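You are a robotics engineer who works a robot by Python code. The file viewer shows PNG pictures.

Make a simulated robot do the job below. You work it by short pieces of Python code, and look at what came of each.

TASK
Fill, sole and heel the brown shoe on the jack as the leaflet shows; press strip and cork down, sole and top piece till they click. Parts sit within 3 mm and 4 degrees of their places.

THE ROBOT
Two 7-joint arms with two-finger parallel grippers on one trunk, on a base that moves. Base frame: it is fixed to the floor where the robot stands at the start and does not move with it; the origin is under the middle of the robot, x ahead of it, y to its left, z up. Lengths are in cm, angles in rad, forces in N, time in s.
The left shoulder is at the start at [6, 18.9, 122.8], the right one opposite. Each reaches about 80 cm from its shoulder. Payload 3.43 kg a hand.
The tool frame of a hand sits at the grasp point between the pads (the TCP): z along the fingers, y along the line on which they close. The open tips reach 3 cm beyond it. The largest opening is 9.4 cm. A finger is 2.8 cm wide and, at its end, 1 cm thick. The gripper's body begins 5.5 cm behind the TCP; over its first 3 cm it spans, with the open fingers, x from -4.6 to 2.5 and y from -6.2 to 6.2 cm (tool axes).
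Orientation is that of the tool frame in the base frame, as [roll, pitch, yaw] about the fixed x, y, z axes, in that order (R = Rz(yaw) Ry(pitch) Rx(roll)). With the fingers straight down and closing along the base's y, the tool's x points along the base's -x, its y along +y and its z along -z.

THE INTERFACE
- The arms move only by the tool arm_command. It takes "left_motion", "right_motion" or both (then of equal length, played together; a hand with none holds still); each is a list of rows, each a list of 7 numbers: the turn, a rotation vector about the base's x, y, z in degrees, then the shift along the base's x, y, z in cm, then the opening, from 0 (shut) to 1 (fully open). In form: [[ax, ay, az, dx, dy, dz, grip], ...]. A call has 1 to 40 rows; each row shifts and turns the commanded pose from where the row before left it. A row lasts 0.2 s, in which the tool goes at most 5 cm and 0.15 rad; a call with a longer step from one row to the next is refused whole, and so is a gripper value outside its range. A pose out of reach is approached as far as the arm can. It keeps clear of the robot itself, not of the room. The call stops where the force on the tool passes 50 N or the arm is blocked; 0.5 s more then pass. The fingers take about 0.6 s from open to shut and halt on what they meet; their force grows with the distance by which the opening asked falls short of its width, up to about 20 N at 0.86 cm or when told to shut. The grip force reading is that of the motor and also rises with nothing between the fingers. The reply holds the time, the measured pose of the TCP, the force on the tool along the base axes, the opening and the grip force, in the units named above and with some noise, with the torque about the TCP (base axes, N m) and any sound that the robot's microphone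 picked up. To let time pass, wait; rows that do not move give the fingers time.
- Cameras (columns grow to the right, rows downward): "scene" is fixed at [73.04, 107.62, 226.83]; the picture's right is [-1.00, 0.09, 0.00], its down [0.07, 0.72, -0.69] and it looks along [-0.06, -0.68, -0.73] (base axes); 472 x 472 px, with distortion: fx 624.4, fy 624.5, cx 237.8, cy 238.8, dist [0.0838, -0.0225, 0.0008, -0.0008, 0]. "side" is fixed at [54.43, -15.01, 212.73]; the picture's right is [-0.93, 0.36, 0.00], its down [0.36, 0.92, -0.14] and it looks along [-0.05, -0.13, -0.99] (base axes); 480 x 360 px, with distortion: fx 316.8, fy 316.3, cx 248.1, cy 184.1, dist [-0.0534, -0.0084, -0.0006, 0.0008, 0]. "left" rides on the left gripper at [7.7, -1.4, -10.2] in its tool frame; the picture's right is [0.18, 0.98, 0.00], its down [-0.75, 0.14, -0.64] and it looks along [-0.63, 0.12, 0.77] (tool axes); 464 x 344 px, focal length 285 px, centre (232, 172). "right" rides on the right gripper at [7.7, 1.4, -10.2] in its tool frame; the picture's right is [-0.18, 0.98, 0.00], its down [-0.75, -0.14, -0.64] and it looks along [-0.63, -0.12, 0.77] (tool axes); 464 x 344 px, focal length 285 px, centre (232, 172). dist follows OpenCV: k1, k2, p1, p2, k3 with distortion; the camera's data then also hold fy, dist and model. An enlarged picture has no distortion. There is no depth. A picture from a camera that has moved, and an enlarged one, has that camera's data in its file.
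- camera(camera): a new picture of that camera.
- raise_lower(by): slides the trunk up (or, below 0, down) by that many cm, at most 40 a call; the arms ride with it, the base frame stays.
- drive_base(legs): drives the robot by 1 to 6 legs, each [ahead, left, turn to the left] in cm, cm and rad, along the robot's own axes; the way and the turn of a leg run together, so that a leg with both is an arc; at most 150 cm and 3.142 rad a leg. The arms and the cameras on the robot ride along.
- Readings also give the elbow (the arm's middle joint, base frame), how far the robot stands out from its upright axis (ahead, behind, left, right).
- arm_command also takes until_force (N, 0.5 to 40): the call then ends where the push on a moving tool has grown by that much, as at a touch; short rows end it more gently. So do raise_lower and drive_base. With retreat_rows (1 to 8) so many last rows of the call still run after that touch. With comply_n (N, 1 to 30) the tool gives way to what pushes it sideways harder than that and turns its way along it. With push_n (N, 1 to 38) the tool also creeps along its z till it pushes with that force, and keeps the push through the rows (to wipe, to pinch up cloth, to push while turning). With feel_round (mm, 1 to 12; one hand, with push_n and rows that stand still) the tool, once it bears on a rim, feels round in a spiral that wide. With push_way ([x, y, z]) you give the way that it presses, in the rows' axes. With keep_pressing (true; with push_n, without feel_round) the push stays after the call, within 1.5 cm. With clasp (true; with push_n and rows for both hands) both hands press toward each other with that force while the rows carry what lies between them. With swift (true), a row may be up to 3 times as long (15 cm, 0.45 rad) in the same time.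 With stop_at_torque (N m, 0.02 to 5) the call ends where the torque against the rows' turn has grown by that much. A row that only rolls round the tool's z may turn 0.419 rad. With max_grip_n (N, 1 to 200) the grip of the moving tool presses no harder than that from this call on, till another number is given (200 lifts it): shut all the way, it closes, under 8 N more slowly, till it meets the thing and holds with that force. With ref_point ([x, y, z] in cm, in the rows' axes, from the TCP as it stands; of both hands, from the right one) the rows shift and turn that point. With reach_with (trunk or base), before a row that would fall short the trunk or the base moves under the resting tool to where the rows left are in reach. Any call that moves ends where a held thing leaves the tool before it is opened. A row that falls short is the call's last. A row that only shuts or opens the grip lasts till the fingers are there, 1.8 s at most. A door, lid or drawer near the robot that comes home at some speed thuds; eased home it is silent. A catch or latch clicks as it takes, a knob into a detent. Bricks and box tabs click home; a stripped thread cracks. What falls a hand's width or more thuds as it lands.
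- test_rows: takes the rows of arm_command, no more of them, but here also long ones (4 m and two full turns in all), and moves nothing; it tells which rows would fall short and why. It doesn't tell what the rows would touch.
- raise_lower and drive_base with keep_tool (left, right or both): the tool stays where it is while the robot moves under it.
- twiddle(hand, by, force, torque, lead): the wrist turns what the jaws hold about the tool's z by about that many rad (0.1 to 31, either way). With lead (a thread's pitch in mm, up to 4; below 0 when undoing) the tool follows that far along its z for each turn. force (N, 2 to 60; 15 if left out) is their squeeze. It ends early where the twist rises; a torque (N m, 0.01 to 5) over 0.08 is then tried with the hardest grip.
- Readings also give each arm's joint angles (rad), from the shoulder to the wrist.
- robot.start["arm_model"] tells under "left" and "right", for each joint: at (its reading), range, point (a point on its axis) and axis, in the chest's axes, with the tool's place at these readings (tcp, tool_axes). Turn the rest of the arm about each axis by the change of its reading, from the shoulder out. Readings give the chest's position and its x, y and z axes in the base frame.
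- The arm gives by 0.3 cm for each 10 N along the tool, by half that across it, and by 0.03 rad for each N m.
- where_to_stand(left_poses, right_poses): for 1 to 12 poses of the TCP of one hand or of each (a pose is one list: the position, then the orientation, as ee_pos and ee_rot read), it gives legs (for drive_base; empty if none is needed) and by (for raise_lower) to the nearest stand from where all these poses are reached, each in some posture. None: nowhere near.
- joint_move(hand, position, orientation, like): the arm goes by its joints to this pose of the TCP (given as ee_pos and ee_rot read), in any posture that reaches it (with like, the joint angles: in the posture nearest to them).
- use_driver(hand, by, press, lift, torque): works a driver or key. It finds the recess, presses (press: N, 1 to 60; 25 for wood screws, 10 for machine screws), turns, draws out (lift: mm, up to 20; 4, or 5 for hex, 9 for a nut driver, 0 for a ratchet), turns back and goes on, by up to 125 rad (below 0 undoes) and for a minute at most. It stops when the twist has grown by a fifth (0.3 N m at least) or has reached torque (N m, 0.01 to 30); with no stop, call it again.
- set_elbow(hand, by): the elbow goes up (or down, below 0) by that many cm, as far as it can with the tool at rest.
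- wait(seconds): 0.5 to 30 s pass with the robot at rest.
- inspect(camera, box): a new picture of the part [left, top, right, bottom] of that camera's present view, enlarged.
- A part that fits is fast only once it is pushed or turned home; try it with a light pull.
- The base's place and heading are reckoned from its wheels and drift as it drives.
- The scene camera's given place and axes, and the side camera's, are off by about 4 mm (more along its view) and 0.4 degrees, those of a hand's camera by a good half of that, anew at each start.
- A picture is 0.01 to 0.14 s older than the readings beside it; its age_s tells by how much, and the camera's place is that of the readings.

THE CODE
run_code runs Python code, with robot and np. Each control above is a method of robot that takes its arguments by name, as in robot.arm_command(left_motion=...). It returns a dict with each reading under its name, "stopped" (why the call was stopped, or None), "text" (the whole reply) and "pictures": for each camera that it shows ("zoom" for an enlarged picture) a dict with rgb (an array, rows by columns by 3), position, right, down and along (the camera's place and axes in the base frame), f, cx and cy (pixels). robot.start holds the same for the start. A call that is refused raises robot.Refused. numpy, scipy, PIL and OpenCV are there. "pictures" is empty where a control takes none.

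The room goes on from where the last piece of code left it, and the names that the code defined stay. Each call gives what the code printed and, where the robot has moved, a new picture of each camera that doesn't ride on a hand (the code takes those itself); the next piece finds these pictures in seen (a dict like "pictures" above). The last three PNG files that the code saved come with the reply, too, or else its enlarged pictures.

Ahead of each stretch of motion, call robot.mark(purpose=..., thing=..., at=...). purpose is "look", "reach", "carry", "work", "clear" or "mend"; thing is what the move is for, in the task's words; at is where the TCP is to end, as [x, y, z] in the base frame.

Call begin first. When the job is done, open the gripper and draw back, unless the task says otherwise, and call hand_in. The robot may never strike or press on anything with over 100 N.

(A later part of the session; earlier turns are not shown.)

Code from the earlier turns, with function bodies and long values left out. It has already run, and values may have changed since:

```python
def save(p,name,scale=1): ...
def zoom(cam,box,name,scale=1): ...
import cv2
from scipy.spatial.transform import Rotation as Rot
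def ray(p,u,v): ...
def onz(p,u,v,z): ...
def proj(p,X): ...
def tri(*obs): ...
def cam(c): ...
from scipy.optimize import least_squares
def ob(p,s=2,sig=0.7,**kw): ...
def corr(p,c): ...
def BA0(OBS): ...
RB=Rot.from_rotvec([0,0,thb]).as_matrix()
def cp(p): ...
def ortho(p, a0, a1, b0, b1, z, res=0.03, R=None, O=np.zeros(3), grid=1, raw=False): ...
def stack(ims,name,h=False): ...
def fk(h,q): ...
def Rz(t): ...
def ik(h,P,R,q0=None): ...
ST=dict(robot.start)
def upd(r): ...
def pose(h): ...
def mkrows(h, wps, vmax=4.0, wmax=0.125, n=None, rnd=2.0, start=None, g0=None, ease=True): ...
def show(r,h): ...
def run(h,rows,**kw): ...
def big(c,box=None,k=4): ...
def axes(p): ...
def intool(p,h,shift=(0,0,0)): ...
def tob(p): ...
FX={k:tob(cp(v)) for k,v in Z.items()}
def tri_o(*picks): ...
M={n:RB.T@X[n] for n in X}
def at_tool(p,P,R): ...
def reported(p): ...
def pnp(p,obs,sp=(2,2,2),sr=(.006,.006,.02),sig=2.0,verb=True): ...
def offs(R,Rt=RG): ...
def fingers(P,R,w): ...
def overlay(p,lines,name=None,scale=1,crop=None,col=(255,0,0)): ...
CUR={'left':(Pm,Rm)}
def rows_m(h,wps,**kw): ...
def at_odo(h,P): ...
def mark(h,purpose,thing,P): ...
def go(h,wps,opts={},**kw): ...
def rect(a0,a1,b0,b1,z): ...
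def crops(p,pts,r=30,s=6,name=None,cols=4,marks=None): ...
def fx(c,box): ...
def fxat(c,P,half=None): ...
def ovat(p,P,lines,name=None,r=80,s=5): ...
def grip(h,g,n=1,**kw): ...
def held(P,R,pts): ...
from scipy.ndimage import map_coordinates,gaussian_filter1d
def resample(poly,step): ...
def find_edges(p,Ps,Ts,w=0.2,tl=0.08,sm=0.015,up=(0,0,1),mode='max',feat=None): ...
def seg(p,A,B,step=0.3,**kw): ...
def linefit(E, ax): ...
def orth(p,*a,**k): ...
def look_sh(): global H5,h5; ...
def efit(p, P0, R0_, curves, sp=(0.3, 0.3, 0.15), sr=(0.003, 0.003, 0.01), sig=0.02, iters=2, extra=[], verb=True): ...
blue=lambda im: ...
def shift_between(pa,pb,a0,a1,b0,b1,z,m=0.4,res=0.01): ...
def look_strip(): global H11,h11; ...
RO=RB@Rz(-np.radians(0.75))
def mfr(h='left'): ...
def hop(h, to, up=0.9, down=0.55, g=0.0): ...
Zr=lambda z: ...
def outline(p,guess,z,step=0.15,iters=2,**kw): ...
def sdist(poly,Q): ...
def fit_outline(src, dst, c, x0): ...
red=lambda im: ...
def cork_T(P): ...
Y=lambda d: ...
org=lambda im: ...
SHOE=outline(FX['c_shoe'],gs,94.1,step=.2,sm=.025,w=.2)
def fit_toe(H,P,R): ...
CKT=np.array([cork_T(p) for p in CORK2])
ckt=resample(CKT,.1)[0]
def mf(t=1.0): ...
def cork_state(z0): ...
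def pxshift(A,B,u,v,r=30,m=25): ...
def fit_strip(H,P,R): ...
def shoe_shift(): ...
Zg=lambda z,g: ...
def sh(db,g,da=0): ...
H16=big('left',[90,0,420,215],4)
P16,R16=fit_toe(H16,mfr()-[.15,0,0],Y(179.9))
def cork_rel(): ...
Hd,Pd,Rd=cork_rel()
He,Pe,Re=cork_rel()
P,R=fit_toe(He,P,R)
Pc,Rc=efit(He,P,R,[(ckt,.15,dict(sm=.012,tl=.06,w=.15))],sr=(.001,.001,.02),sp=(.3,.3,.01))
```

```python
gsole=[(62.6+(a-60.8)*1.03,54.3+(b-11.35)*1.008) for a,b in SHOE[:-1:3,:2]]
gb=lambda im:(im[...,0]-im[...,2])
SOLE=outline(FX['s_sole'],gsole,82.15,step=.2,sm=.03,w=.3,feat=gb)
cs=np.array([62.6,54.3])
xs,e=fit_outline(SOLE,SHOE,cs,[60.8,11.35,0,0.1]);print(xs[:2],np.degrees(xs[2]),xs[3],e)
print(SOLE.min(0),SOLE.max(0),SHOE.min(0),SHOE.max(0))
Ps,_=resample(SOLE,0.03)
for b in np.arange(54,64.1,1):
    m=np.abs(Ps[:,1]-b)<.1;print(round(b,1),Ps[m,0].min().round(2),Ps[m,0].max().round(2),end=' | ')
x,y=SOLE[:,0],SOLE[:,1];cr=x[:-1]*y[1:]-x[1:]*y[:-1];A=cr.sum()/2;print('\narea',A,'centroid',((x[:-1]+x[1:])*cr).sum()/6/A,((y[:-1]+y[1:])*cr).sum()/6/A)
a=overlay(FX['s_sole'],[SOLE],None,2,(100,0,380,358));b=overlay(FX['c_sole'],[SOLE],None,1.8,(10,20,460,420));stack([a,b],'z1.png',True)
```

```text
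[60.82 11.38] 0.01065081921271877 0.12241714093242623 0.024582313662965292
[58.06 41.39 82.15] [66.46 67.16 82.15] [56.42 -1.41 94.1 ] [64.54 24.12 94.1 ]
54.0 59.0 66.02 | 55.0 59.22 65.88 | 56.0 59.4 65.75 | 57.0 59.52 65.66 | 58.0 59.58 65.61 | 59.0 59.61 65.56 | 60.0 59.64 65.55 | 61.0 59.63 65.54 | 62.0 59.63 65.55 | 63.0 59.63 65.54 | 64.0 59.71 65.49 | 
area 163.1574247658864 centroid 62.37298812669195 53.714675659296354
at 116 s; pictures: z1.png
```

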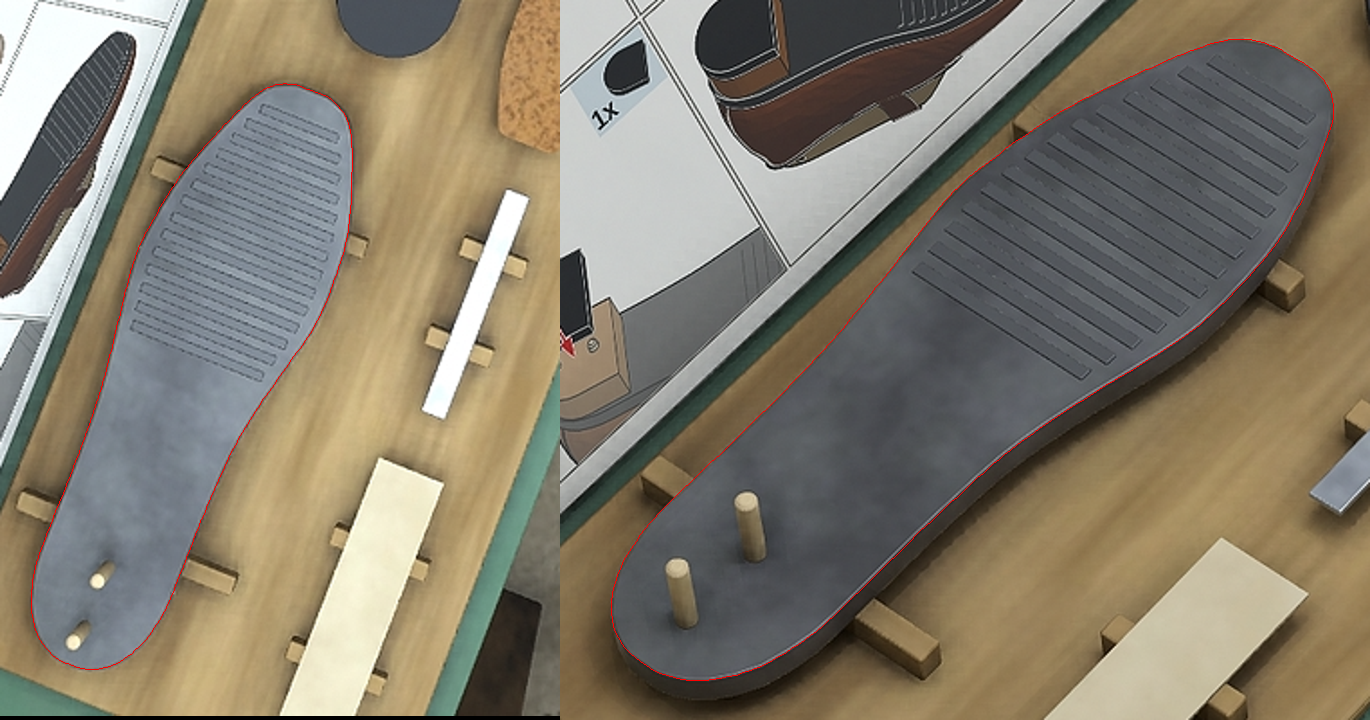

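```python
CUR['left']=(np.array([60.85,5.52,97.40]),Y(180.4))
print(mfr(),offs(RO.T@pose('left')[1],Y(180)))
CUR['left']=(np.array([mfr()[0],5.52,97.40]),Y(180+np.degrees(0.56*np.pi/180)+offs(RB.T@pose('left')[1],Y(180))[2]))
mark('left','reach','sole',(62.585,59.3,84.4))
go('left',[((CUR['left'][0][0],5.52,100.3),Y(180),0.72),((61.5,31,100),Y(180),0.76),((62.585,56,91.5),Y(180),0.76),((62.585,59.3,88.5),Y(180),0.76),((62.585,59.3,86.2),Y(180),0.76)],vmax=4,rnd=2,opts=dict(max_grip_n=200));print(mfr())
H20=big('left',[90,0,420,215],4)
overlay(at_tool(H20,*CUR['left']),[SOLE]+fingers(*CUR['left'],ST['left_grip_width']),'z1.png',.9);
qn,qs=shoe_shift();orth(qs,55.5,66,-2.5,25,94.3,0.025).save('z2.png');save(qn,'z3.png',1.7)
```

```text
[60.94  5.55 97.38] [0.23 0.38 0.68]
t 120.5 stopped None left P [85.69  1.33 86.37] bench [62.56 58.57 86.37] rot [3.139, -0.001, -2.317] F [-0.2, 0.6, 0.6] T [-0.03, -0.01, 0.0] w 7.1 gf 0.1
  > left joints allow a turn about the tool's z of: [3.665, -2.269]
  model by readings [62.5  59.21 86.18] aim [62.59 59.3  86.2 ]
[62.45 59.23 86.16]
scene [(-0.15, -0.06, 0.93), (-0.4, -0.32, 0.02)]
side [(-0.14, -0.06, 0.94), (0.4, -0.05, 0.46)]
at 121 s; pictures: scene, side, z1.png, z2.png, z3.png
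```

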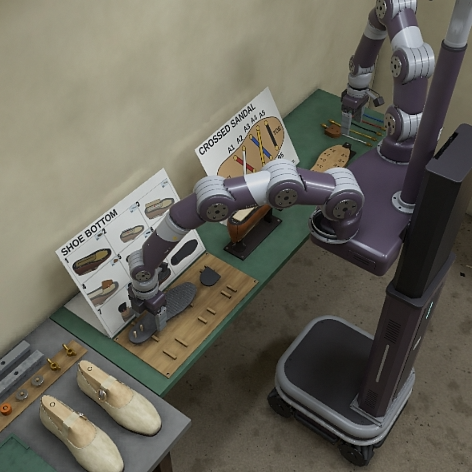

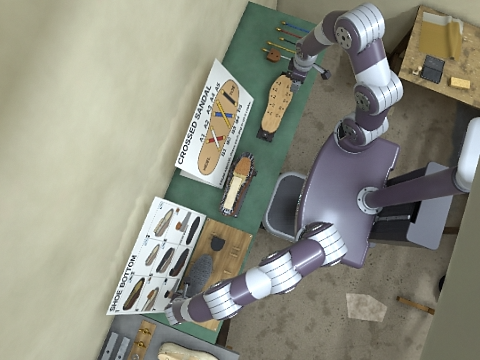

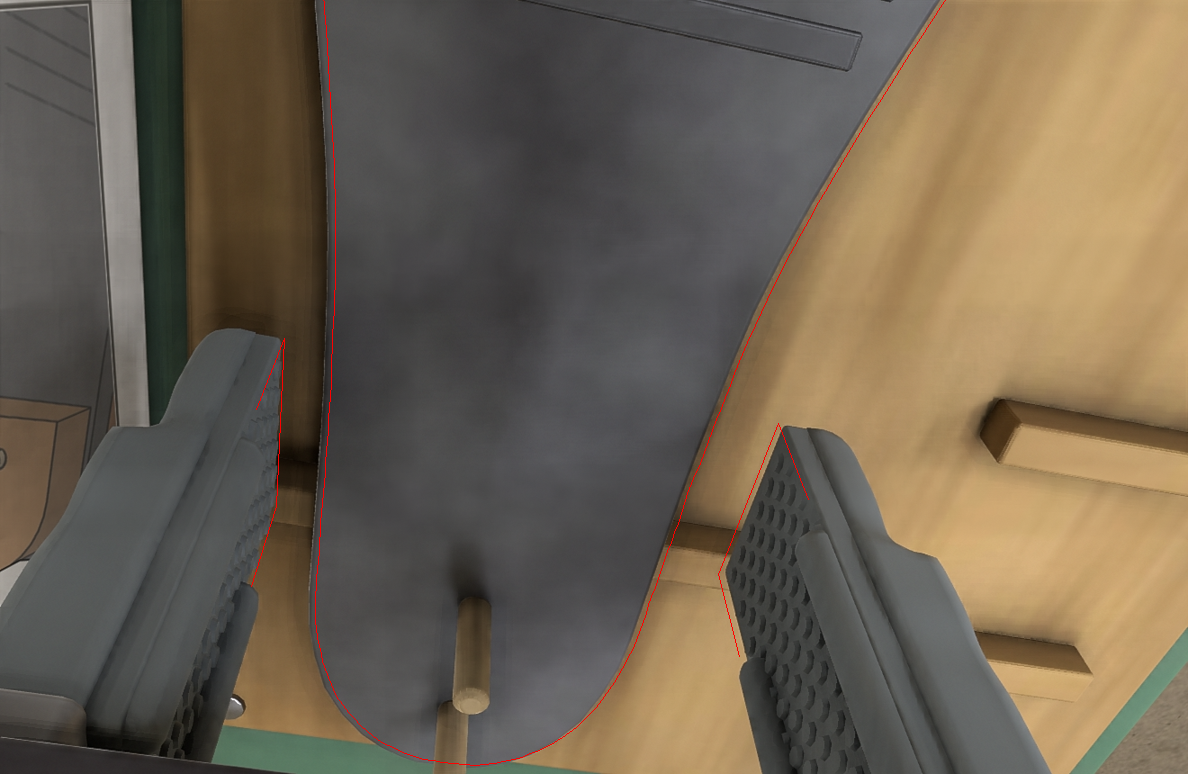

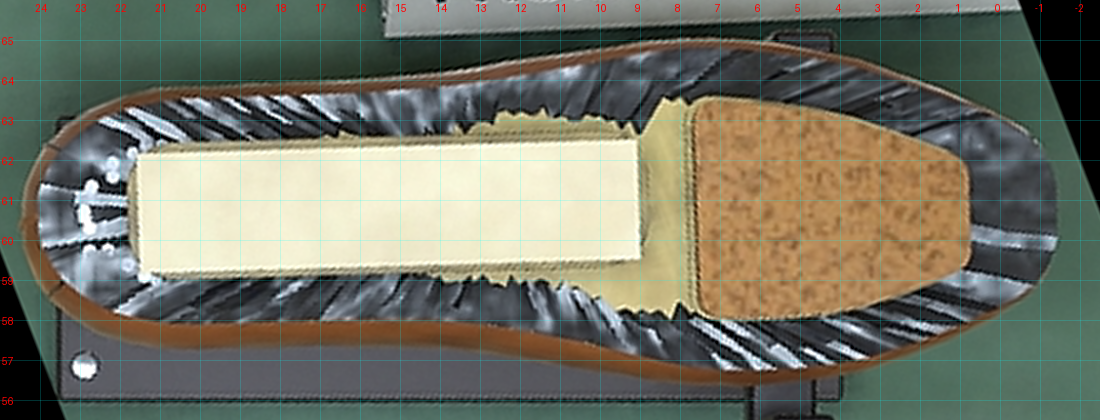

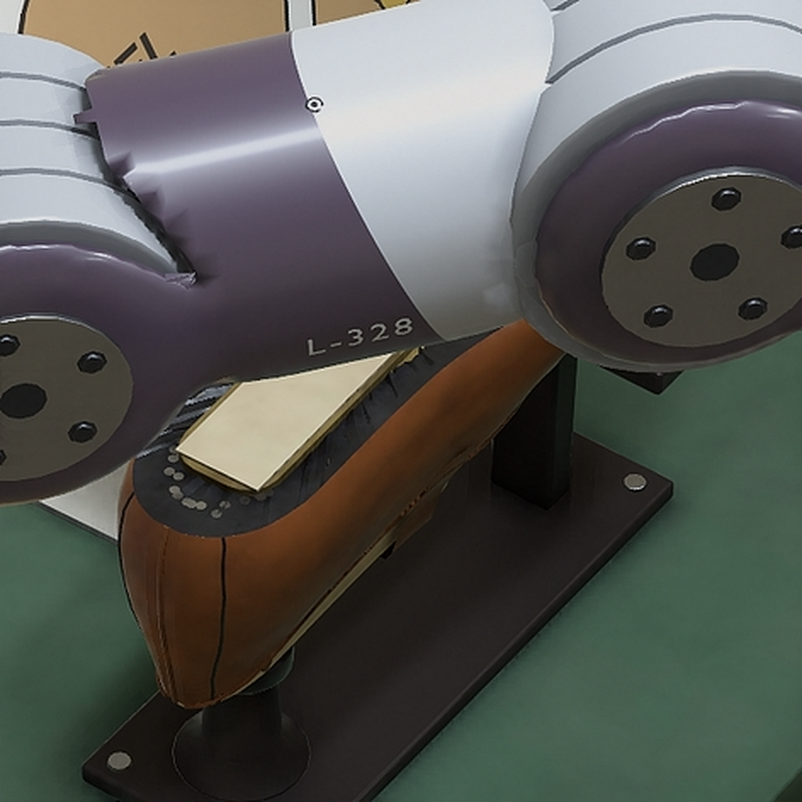

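```python
def shoe_pose(qs,x0=(0.2,-0.05,0.03),ref=None,zz=94.1,mask_fn=None):
    # rigid move of the shoe in the plan (about CSH) from the first side view, on its dark rim
    A,Ag,Bg=orth(FX['s_shoe'],55.5,66,-2.5,25,zz,0.04,raw=True);A=cv2.GaussianBlur(A,(0,0),1).astype(float)
    Pq=np.stack([Ag,Bg,np.full_like(Ag,zz)],-1).reshape(-1,3);sd_=sdist(SHOE,Pq)*np.sign(sdist(SHOE,np.array([[60.,12,zz]]))[0])
    m=(sd_>-0.1)&(sd_<0.8)
    Pq=Pq[m];Av=A.reshape(-1,3)[m];im=cv2.GaussianBlur(np.asarray(qs['rgb']).astype(np.float32),(0,0),.6)
    def f(x):
        uv=proj(qs,(Pq-CSH)@Rz(x[2]).T+CSH+[x[0],x[1],0])-.5
        B=np.stack([map_coordinates(im[...,c],[uv[:,1],uv[:,0]],order=1,mode='nearest') for c in range(3)],1);return (B*x[3]-Av).ravel()
    s=least_squares(f,np.r_[x0,1],loss='soft_l1',f_scale=10,x_scale=[.1,.1,.01,.1],diff_step=None);return s.x[:3],np.median(np.abs(s.fun))
CSH=np.array([60.8,11.35,0])
XS,e=shoe_pose(qs);print('shoe moved',XS[:2],np.degrees(XS[2]),e)
def shoeT(P,x=None):
    x=XS if x is None else x;return (np.array(P)-CSH)@Rz(x[2]).T+CSH+[x[0],x[1],0]
so=resample(SOLE,.1)[0]
sA=so[(so[:,1]>53)&(so[:,1]<63)&(so[:,0]>62)];sB=so[(so[:,1]>53)&(so[:,1]<63)&(so[:,0]<62)];sC=so[(so[:,1]>63)&(so[:,0]>63.3)];sD=so[(so[:,1]>63)&(so[:,0]<62.2)]
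print(len(sA),len(sB),[np.abs(np.diff(s_,axis=0)).max() for s_ in(sA,sB,sC,sD)])
P20,R20=efit(H20,*CUR['left'],[(s_,.25,dict(feat=gb,sm=.015)) for s_ in(sA,sB,sC,sD)],sig=.03,extra=[(M['t1HR'],(850/.9,70/.9)),(M['t1TR'],(861/.9,34/.9)),(M['peg1'],(471/.9,700/.9))])
overlay(at_tool(H20,P20,R20),[SOLE],'z1.png',.8,(300,0,1100,860));
```

```text
shoe moved [ 0.2  -0.06] 1.708844785886504 2.9071806944987344
101 101 [np.float64(0.09999999976449914), np.float64(0.09999997143569317), np.float64(0.0999994044271233), np.float64(0.0999039905662471)]
curves (median, mad, n): [(0.01, 0.005, 36), (-0.015, 0.005, 40), (0.0, 0.007, 20), (0.005, 0.005, 20)]
tool [62.48 59.29 86.15] shift [-0.11 -0.01 -0.05] turn deg [-0.04  0.01  0.13] | minus reported [-0.16  0.79 -0.19] [ 0.04 -0.37  0.62] sd [0.02 0.02 0.02 0.14 0.16 0.11]
at 121 s; pictures: z1.png
```

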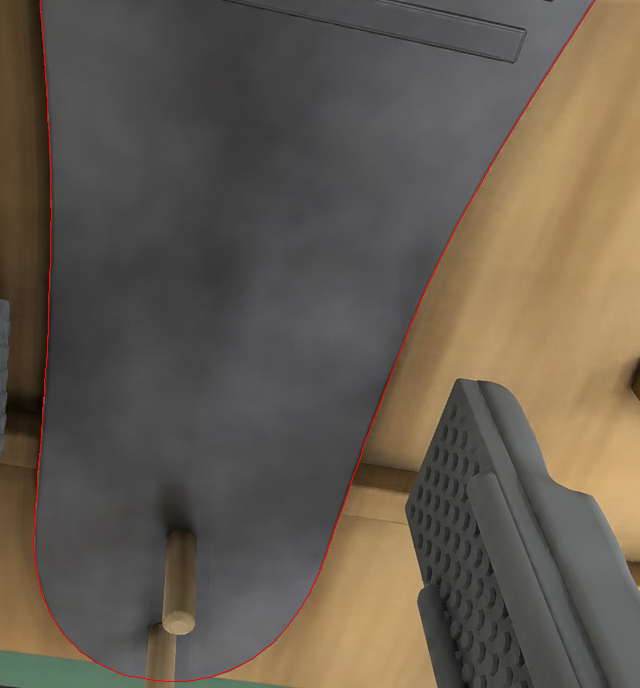

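```python
CUR['left']=(P20,Y(180.13))
go('left',[((62.61,59.45,84.40),Y(180),0.72)],n=3)
grip('left',0.0,max_grip_n=200)
H21=big('left',[90,0,420,215],4)
sA2=sA[(sA[:,1]<57.3)];sB2=sB[(sB[:,1]<57.3)];sC2=sC[sC[:,1]>65];sD2=sD[sD[:,1]>63.5]
def fit_sole(H,P,R,sr=(.003,.003,.01),sp=(.3,.3,.15)): return efit(H,P,R,[(s_,.2,dict(sm=.015,w=.15)) for s_ in(sA2,sB2,sC2,sD2)],sig=.03,sr=sr,sp=sp)
P21,R21=fit_sole(H21,*CUR['left'])
overlay(at_tool(H21,P21,R21),[SOLE]+fingers(P21,R21,ST['left_grip_width']),'z1.png',.9);
```

```text
t 121.8 stopped None left P [85.93  1.44 84.58] bench [62.66 58.82 84.58] rot [3.137, -0.003, -2.317] F [-0.4, 0.2, -0.4] T [0.02, 0.05, -0.01] w 6.75 gf 0.1
  > left joints allow a turn about the tool's z of: [3.665, -2.269]
  model by readings [62.58 59.53 84.36] aim [62.61 59.45 84.4 ]
t 122.8 stopped None left P [85.94  1.45 84.56] bench [62.66 58.83 84.56] rot [3.139, -0.001, -2.317] F [-0.3, 0.7, 0.4] T [0.05, 0.0, -0.02] w 6.09 gf 19.7
  > left joints allow a turn about the tool's z of: [3.665, -2.269]
curves (median, mad, n): [(0.005, 0.005, 17), (0.004, 0.005, 21), (-0.001, 0.008, 4), (-0.002, 0.003, 6)]
tool [62.58 59.43 84.35] shift [-0.03 -0.02 -0.05] turn deg [ 0.05 -0.01  0.1 ] | minus reported [-0.12  0.86 -0.24] [ 0.03 -0.31  0.6 ] sd [0.02 0.16 0.09 0.15 0.17 0.13]
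at 123 s; pictures: scene, side, z1.png
```

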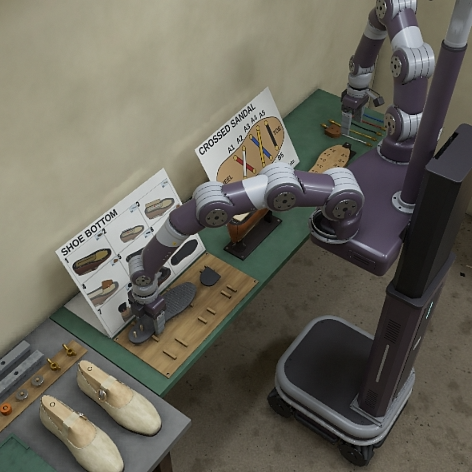

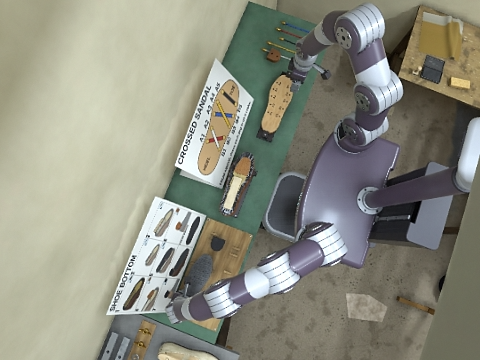

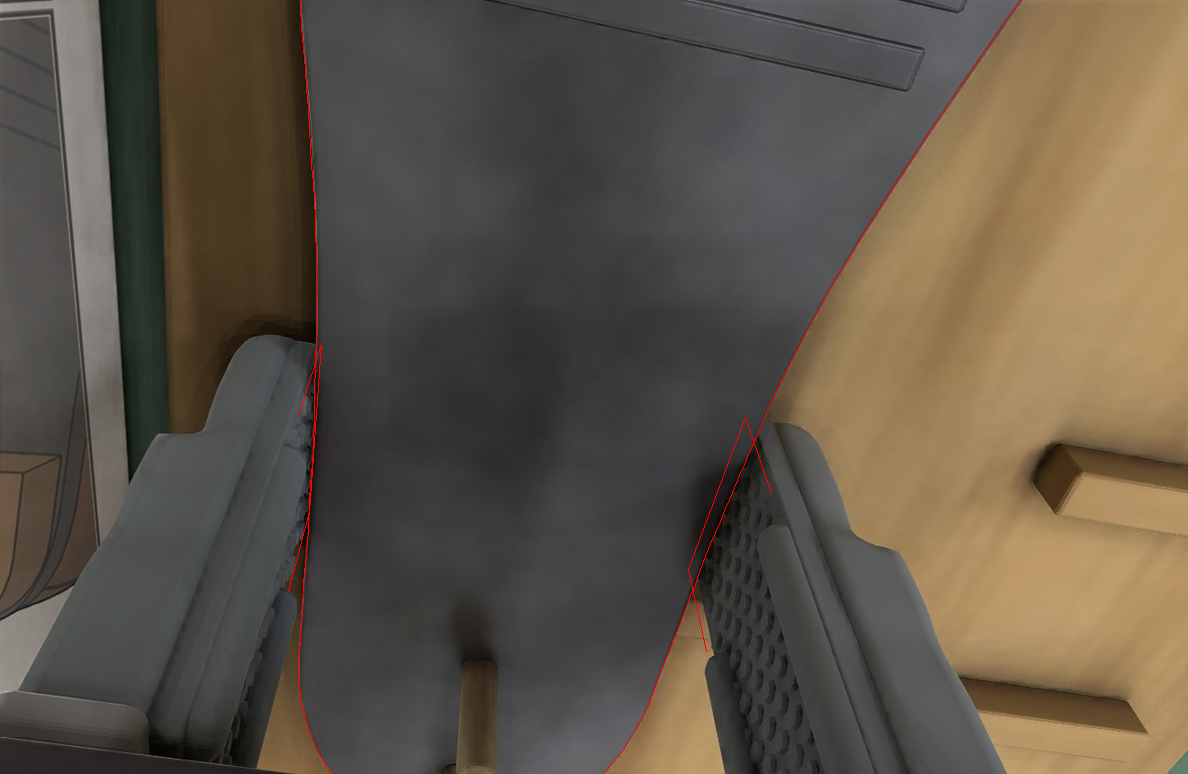

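```python
def sole_in_shoe(P): return np.array(P)-np.r_[cs,0]+[xs[0],xs[1],0]
Ph=shoeT(sole_in_shoe(P21));yS=180.1+np.degrees(XS[2]);print(Ph,yS)
SOH=(SOLE-P21)@R21
CUR['left']=(P21,Y(180.1))
wps=[((P21[0],P21[1],89),Y(180.1),0),((61.8,54,100),Y(180.4),0),((61,38,102),Y(181),0),((Ph[0],Ph[1],101.3),Y(yS),0),((Ph[0],Ph[1],99.6),Y(yS),0)]
print(robot.test_rows(left_motion=rows_m('left',wps,vmax=2.8))['text'])
mark('left','carry','sole onto the shoe',(Ph[0],Ph[1],97.5))
go('left',wps,vmax=2.8);print(mfr())
H22=big('left',[90,0,420,215],4)
print([pxshift(H21,H22,*p) for p in[(990,70),(530,770)]])
overlay(at_tool(H22,*CUR['left']),[shoeT(SHOE),held(*CUR['left'],SOH)],'z1.png',.9);
qn=fx('scene',[213,165,298,250]);overlay(qn,[shoeT(SHOE),held(*CUR['left'],SOH)],'z2.png',2.2);
qs=fx('side',[198,150,283,218]);overlay(qs,[shoeT(SHOE),held(*CUR['left'],SOH)],'z3.png',2.2,(100,0,380,358));
```

```text
[60.85 16.46 84.35] 181.8088447858865
every row is in reach
t 128.6 stopped None left P [ 55.35 -28.85  99.74] bench [60.38 15.83 99.74] rot [3.136, 0.004, -2.288] F [-0.1, 0.0, -1.5] T [0.07, -0.07, 0.02] w 6.09 gf 20.1
  > left joints allow a turn about the tool's z of: [4.712, -1.222]
  model by readings [60.86 16.41 99.53] aim [60.85 16.46 99.6 ]
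[60.86 16.48 99.53]
[(0, 0, 0.87), (-1, -7, 0.91)]
at 129 s; pictures: scene, side, z1.png, z2.png, z3.png
```

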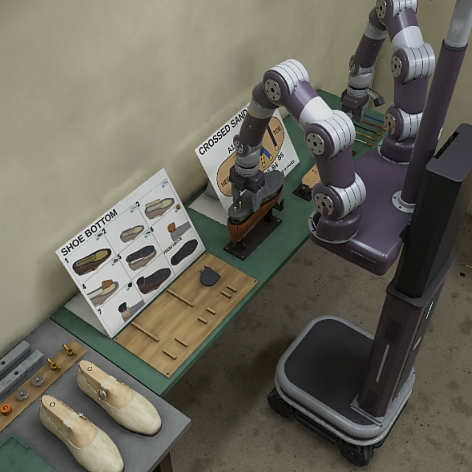

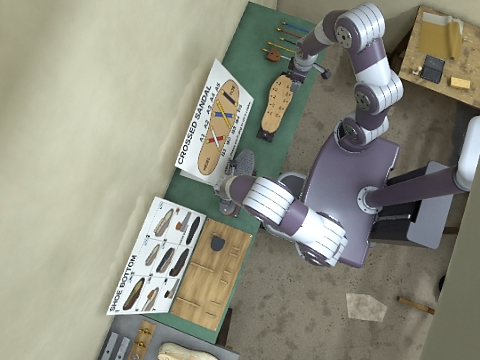

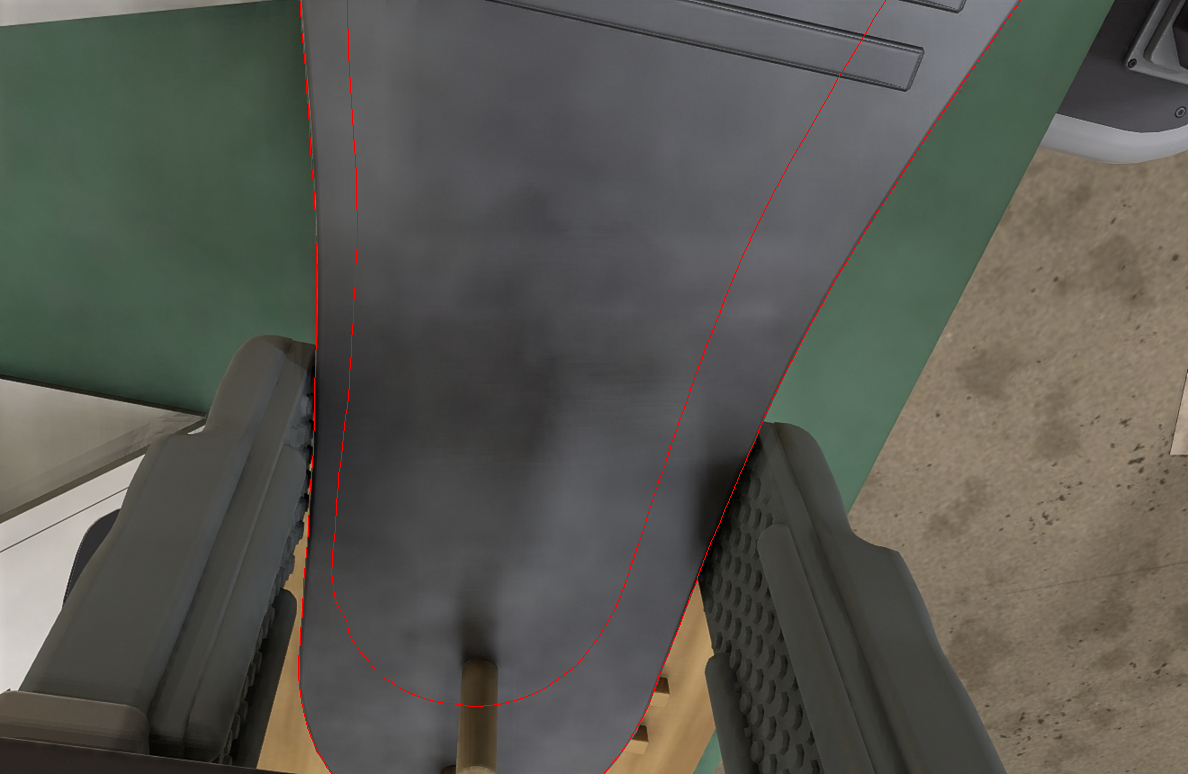

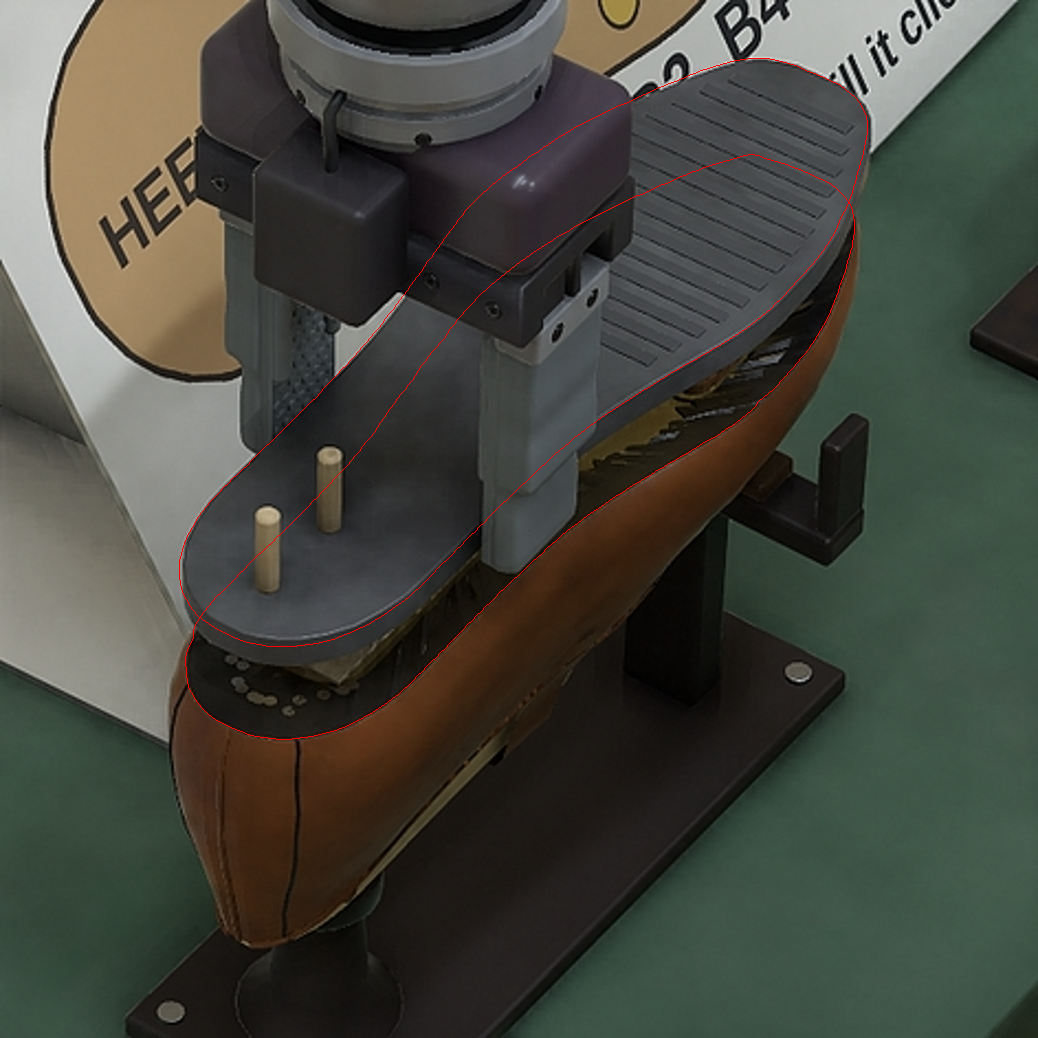

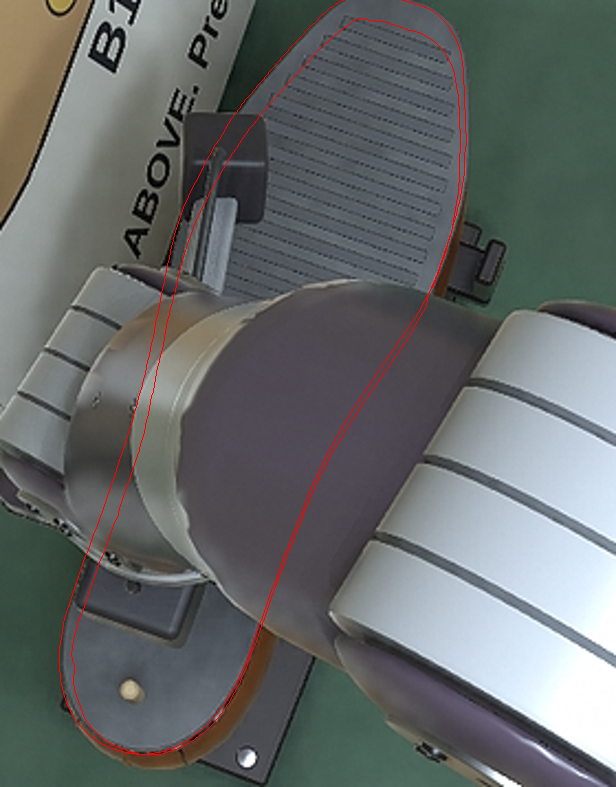

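```python
def mfit(views,c,t0,R0_,sig=0.025,sp=(.5,.5,.5),sr=(.03,.03,.03),pts=[],iters=3,verb=True):
    # object pose x -> R(x-c)+t from edges in several fixed pictures; views: (pic, polyline in the object's own place, step, kwargs)
    t,R=np.array(t0,float),R0_
    for it in range(iters):
        D=[]
        for ci,(p,poly,step,kw) in enumerate(views):
            Ps,Ts=resample(poly,step);kw=dict(kw)
            if it>0: kw['w']=min(kw.get('w',.2),0.09)
            W_=(Ps-c)@R.T+t;uv=proj(p,W_);ok=(uv[:,0]>5)&(uv[:,1]>5)&(uv[:,0]<p['rgb'].shape[1]-5)&(uv[:,1]<p['rgb'].shape[0]-5)
            if ok.sum()==0: continue
            E,S=find_edges(p,W_[ok],Ts[ok]@R.T,up=R[:,2],**kw);uv=proj(p,E)
            d=p['along']+np.outer((uv[:,0]-p['cx'])/p['f'],p['right'])+np.outer((uv[:,1]-p['cy'])/p['f'],p['down'])
            D.append((ci,Ps[ok],Ts[ok],np.array(p['position']),d))
        def mk(x): return np.array(t0)+x[:3],Rot.from_rotvec(x[3:]).as_matrix()@R0_
        def res(x):
            t,R=mk(x);out=[]
            for ci,Ps,Ts,o,d in D:
                n=np.cross(d,Ts@R.T);n/=np.linalg.norm(n,axis=1)[:,None];out.append((((Ps-c)@R.T+t-o)*n).sum(1))
            return out
        def f(x):
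            rr=[]
            for r in res(x):
                r=r/sig;rr.append(np.sign(r)*np.sqrt(4*np.log1p(r*r/4))/np.sqrt(max(len(r)/4,1)))
            t,R=mk(x);ex=[(proj(p,R@(np.array(X_)-c)+t)[0]-u)/s_ for p,X_,u,s_ in pts]
            return np.r_[np.concatenate(rr),x[:3]/sp,x[3:]/sr,np.ravel(ex)]
        s=least_squares(f,np.r_[t-t0,Rot.from_matrix(R@R0_.T).as_rotvec()],x_scale=[1,1,1,.05,.05,.05]);t,R=mk(s.x)
    if verb:
        print('curves',[(round(float(np.median(r)),3),round(float(np.median(np.abs(r-np.median(r)))),3),len(r)) for r in res(s.x)])
        print('t',t,'rot deg',np.degrees(Rot.from_matrix(R).as_rotvec()),'sd',np.sqrt(np.diag(np.linalg.inv(s.jac.T@s.jac)))*[1,1,1,57,57,57])
    return t,R
def part(poly,cond):
    m=cond(poly);i=np.where(m)[0]
    if m[0] and m[-1]:
        k=np.where(~m)[0][0];poly=np.roll(poly,-k,0);m=np.roll(m,-k);i=np.where(m)[0]
    return poly[i]
cS=np.array([62.58,59.43,82.15])
s_toe=part(so,lambda p:p[:,1]<46);s_heel=part(so,lambda p:p[:,1]>65);c_toe=part(so,lambda p:((p[:,1]<46)&(p[:,0]>61))|(p[:,1]<42));c_far=part(so,lambda p:(p[:,1]>56)&(p[:,1]<66)&(p[:,0]>63))
c_heel=part(so,lambda p:((p[:,1]>62)&(p[:,0]<62))|(p[:,1]>66.7));c_near=part(so,lambda p:(p[:,1]<53)&(p[:,1]>43)&(p[:,0]<61))
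def sole_pose(t0,yaw,name='z1.png',R0_=None):
    qn=fx('scene',[213,165,298,250]);qs=fx('side',[196,146,286,222]);k=dict(sm=.025,w=.2)
    hk=dict(sm=.02,w=.15,mode='dark',feat=lambda im:-im.mean(2))
    t,R=mfit([(qs,s_toe,.25,k),(qs,s_heel,.25,k),(qn,c_toe,.25,k),(qn,c_far,.25,k),(qn,c_heel,.25,hk),(qn,c_near,.25,hk)],cS,t0,Rz(np.radians(yaw)) if R0_ is None else R0_)
    Wd=(SOLE-cS)@R.T+t;pg=[[(M[n]-cS)@R.T+t,(M[n]*[1,1,0]+[0,0,82.15]-cS)@R.T+t] for n in('peg1','peg2')]
    stack([overlay(qn,[Wd]+pg,None,1.8,(50,10,430,400)),overlay(qs,[Wd]+pg,None,1.9,(110,0,370,358))],name,True)
    return t,R,qn,qs
tS,RS,qn,qs=sole_pose(np.r_[Ph[:2],99.55-2.2],1.7)
tgt=shoeT(sole_in_shoe(cS));print('target',tgt[:2],np.degrees(XS[2]))
```

```text
curves [(0.015, 0.01, 51), (0.019, 0.027, 29), (-0.007, 0.011, 34), (0.01, 0.006, 40), (0.004, 0.007, 33), (-0.002, 0.016, 41)]
t [60.84 16.37 97.5 ] rot deg [0.36 0.87 1.48] sd [0.02 0.02 0.03 0.09 0.25 0.07]
target [60.85 16.45] 1.708844785886504
at 129 s; pictures: z1.png
```

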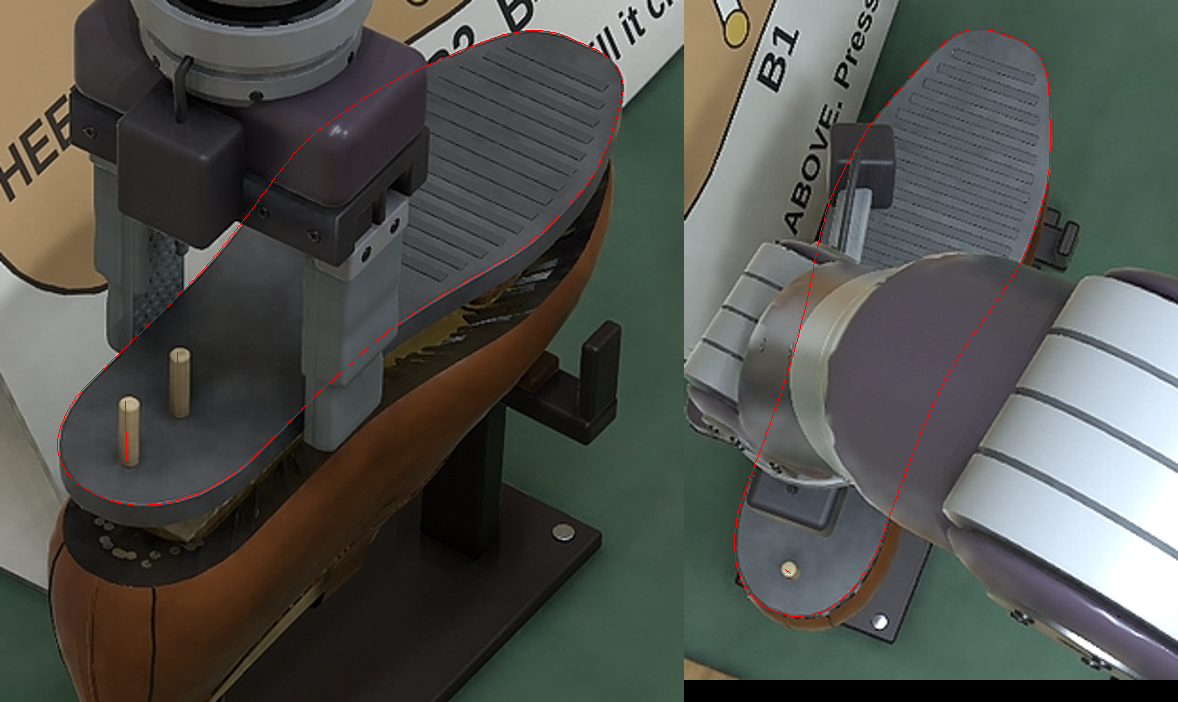

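```python
P0,R0_=CUR['left']
Rn=Rot.from_rotvec(np.radians([-0.3,-0.3,0.23])).as_matrix()@R0_
P1=P0+[0.0,0.08,-1.6]
go('left',[(P1,Rn,0)],n=3)
tS,RS,qn,qs=sole_pose(np.r_[tgt[:2],95.9],1.7)
```

```text
t 129.4 stopped None left P [ 55.52 -28.71  98.13] bench [60.41 16.05 98.13] rot [3.141, -0.004, -2.279] F [0.5, -0.5, -1.7] T [0.06, -0.05, 0.04] w 6.09 gf 20.3
  > left joints allow a turn about the tool's z of: [4.712, -1.222]
  model by readings [60.88 16.68 97.99] aim [60.85 16.54 98.  ]
curves [(0.037, 0.012, 51), (0.038, 0.013, 29), (-0.005, 0.006, 34), (0.004, 0.006, 40), (0.002, 0.01, 33), (0.0, 0.02, 41)]
t [60.84 16.43 95.9 ] rot deg [0.22 0.53 2.17] sd [0.02 0.02 0.03 0.09 0.26 0.07]
at 129 s; pictures: scene, side, z1.png
```

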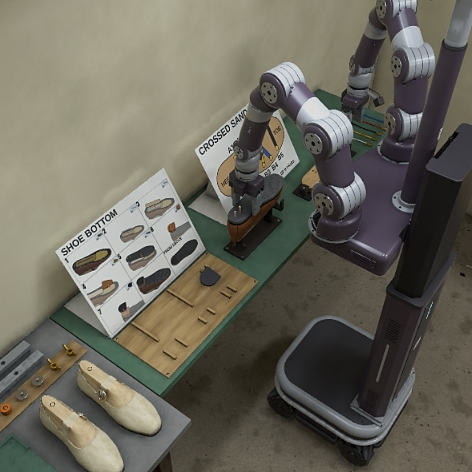

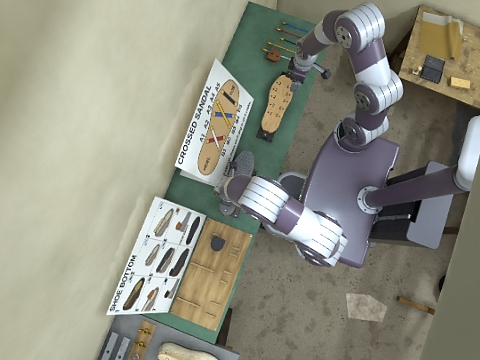

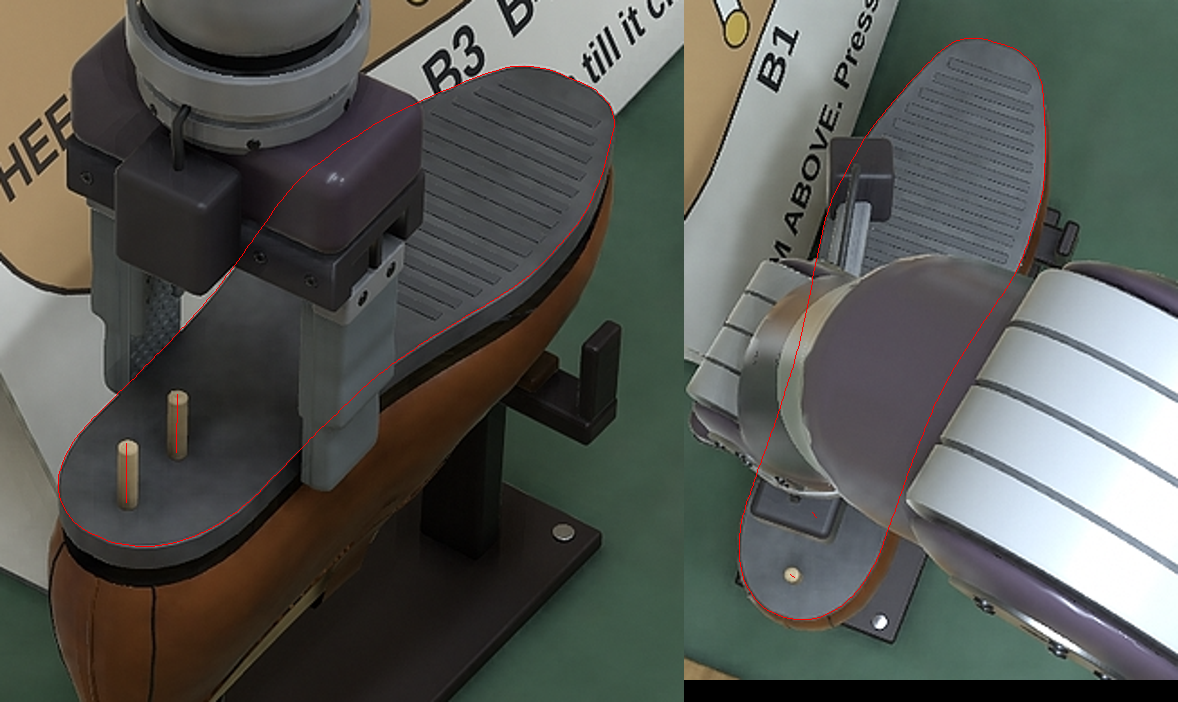

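```python
P0,R0_=CUR['left']
Rn=Rz(np.radians(-0.18))@R0_
rows=rows_m('left',[(P0+[0,0.01,-0.25],Rn,0)],n=1)+[Zr(-.15)]*5
r=run('left',rows,until_force=5);print(mfr())
tS,RS,qn,qs=sole_pose(np.r_[tgt[:2],mfr()[2]-2.05],1.7)
```

```text
t 131.3 stopped stopped in row 6 (left hand): the force on the tool changed by as much as was asked; the commanded pose now lies on the row's line, as far along as the tool got left P [ 55.42 -28.88  97.48] bench [60.45 15.86 97.48] rot [3.14, -0.003, -2.288] F [-0.1, 0.6, 0.2] T [0.05, 0.09, -0.02] w 6.09 gf 19.5
  > left joints allow a turn about the tool's z of: [4.712, -1.222]
  > stopped in row 6 (left hand): the force on the tool changed by as much as was asked; the commanded pose now lies on the row's line, as far along as the tool got
[60.94 16.5  97.27]
curves [(0.014, 0.011, 51), (0.012, 0.041, 29), (-0.006, 0.005, 34), (0.004, 0.005, 40), (0.006, 0.011, 33), (-0.0, 0.016, 41)]
t [60.87 16.48 95.22] rot deg [0.21 0.67 1.63] sd [0.02 0.02 0.03 0.09 0.26 0.07]
at 131 s; pictures: scene, side, z1.png
```

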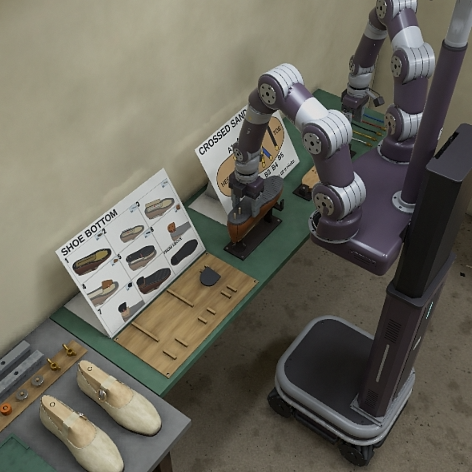

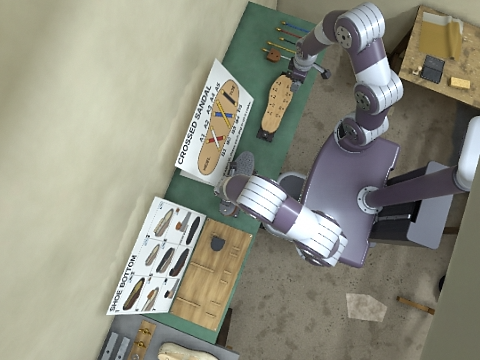

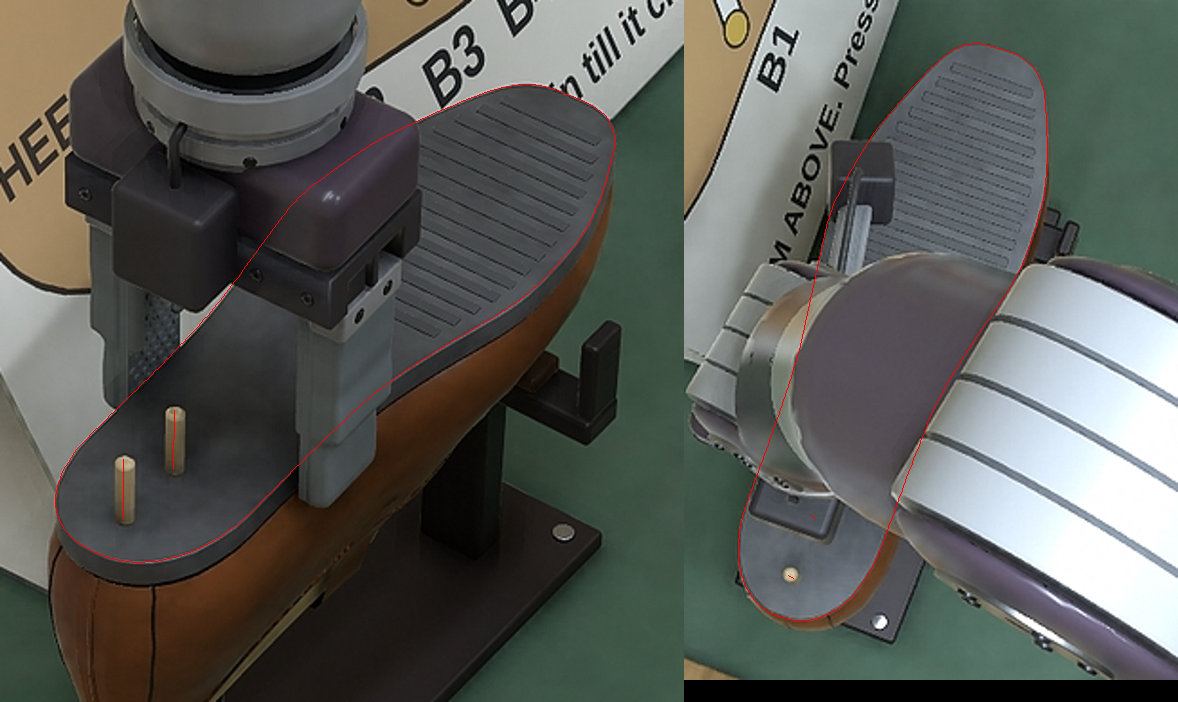

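```python
run('left',[Zg(0,0.70),Zg(0,0.73)])
CUR['left']=(np.array([60.88,16.48,97.33]),Y(181.6))
mark('left','work','press the sole till it clicks',(60.85,11.3,98.2))
go('left',[((60.88,16.48,99.2),Y(181.6),0.73),((60.85,11.3,99.2),Y(181.6),0.0),((60.85,11.3,98.5),Y(181.6),0.0)],vmax=1.6,rnd=.5)
tS,RS,qn,qs=sole_pose(np.r_[tgt[:2],95.15],1.7)
```

```text
t 132.8 stopped None left P [ 55.41 -28.85  97.48] bench [60.42 15.87 97.48] rot [-3.134, -0.001, -2.289] F [0.1, -0.8, 0.2] T [0.03, -0.01, 0.0] w 6.82 gf 0.0
  > left joints allow a turn about the tool's z of: [4.712, -1.222]
t 134.6 stopped None left P [ 51.99 -32.55  98.55] bench [60.37 10.84 98.55] rot [-3.139, -0.002, -2.288] F [0.1, 0.2, 0.2] T [0.0, 0.0, -0.01] w 0.0 gf 16.1
  > left joints allow a turn about the tool's z of: [4.887, -1.047]
  model by readings [60.9  11.44 98.4 ] aim [60.85 11.3  98.5 ]
curves [(0.018, 0.021, 51), (0.017, 0.031, 29), (-0.008, 0.01, 34), (0.003, 0.007, 40), (0.002, 0.01, 33), (0.003, 0.019, 41)]
t [60.84 16.48 95.23] rot deg [0.24 0.68 1.69] sd [0.01 0.02 0.02 0.09 0.26 0.07]
at 135 s; pictures: scene, side, z1.png
```

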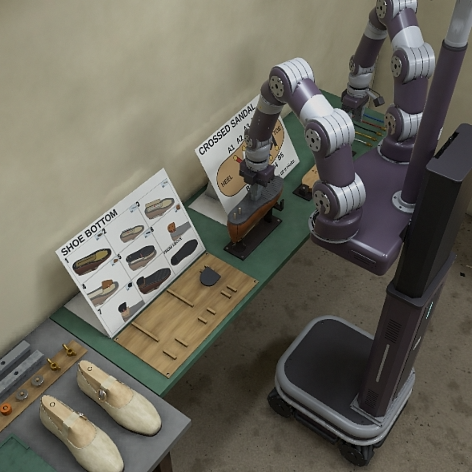

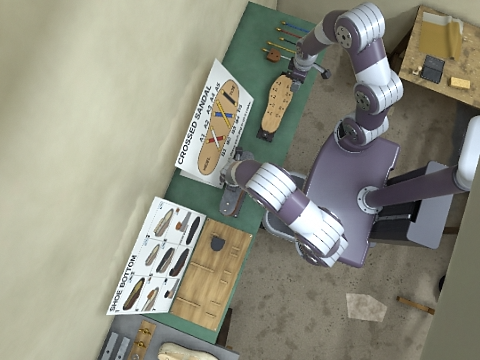

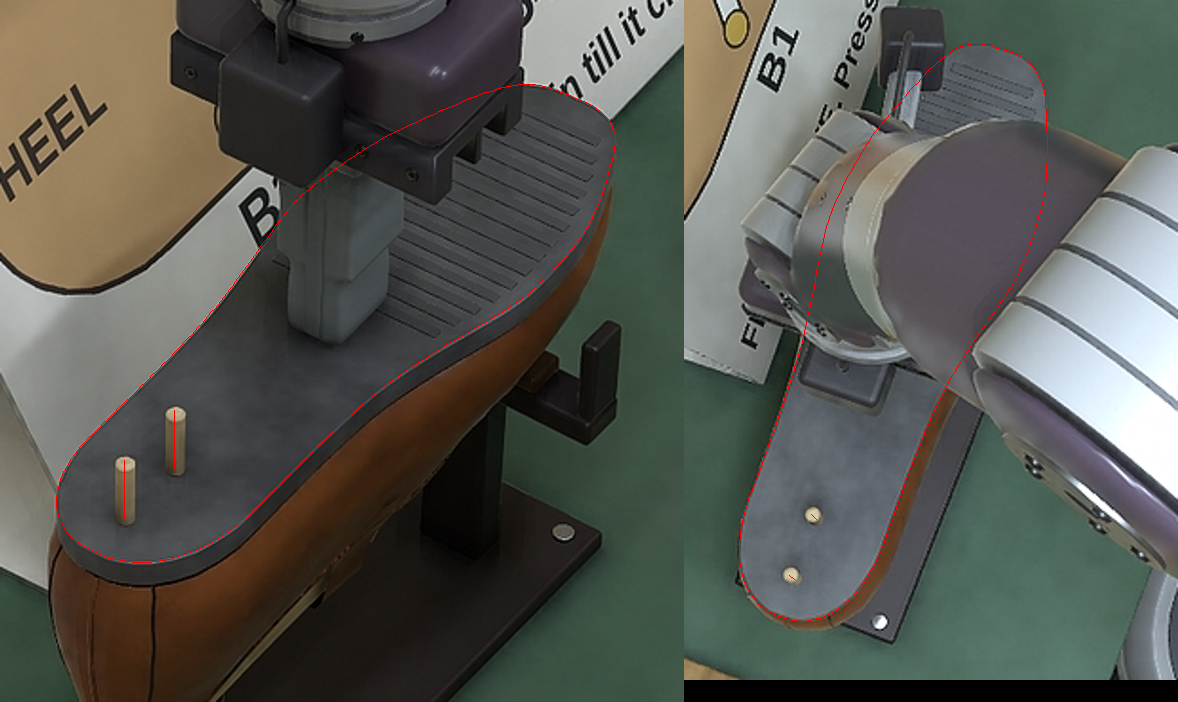

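```python
r=run('left',[Zr(0)]*9,push_n=30);print(r.get('left_mean force'),mfr())
tS,RS,qn,qs=sole_pose(np.r_[tgt[:2],95.15],1.7)
```

```text
t 136.6 stopped None left P [ 51.82 -32.51  98.43] bench [60.22 10.75 98.43] rot [-3.137, -0.002, -2.288] F [0.4, 3.1, 28.8] T [0.19, 0.06, -0.04] w 0.0 gf 15.9
  > left joints allow a turn about the tool's z of: [4.887, -1.047]
  > heard: snap
[0.43, 3.2, 25.26] [60.78 11.39 98.22]
curves [(0.01, 0.018, 51), (0.003, 0.023, 29), (-0.002, 0.02, 34), (0.003, 0.005, 40), (0.004, 0.012, 33), (0.0, 0.02, 41)]
t [60.81 16.51 95.12] rot deg [0.2  0.72 1.68] sd [0.01 0.02 0.02 0.09 0.26 0.07]
at 137 s; pictures: scene, side, z1.png
```

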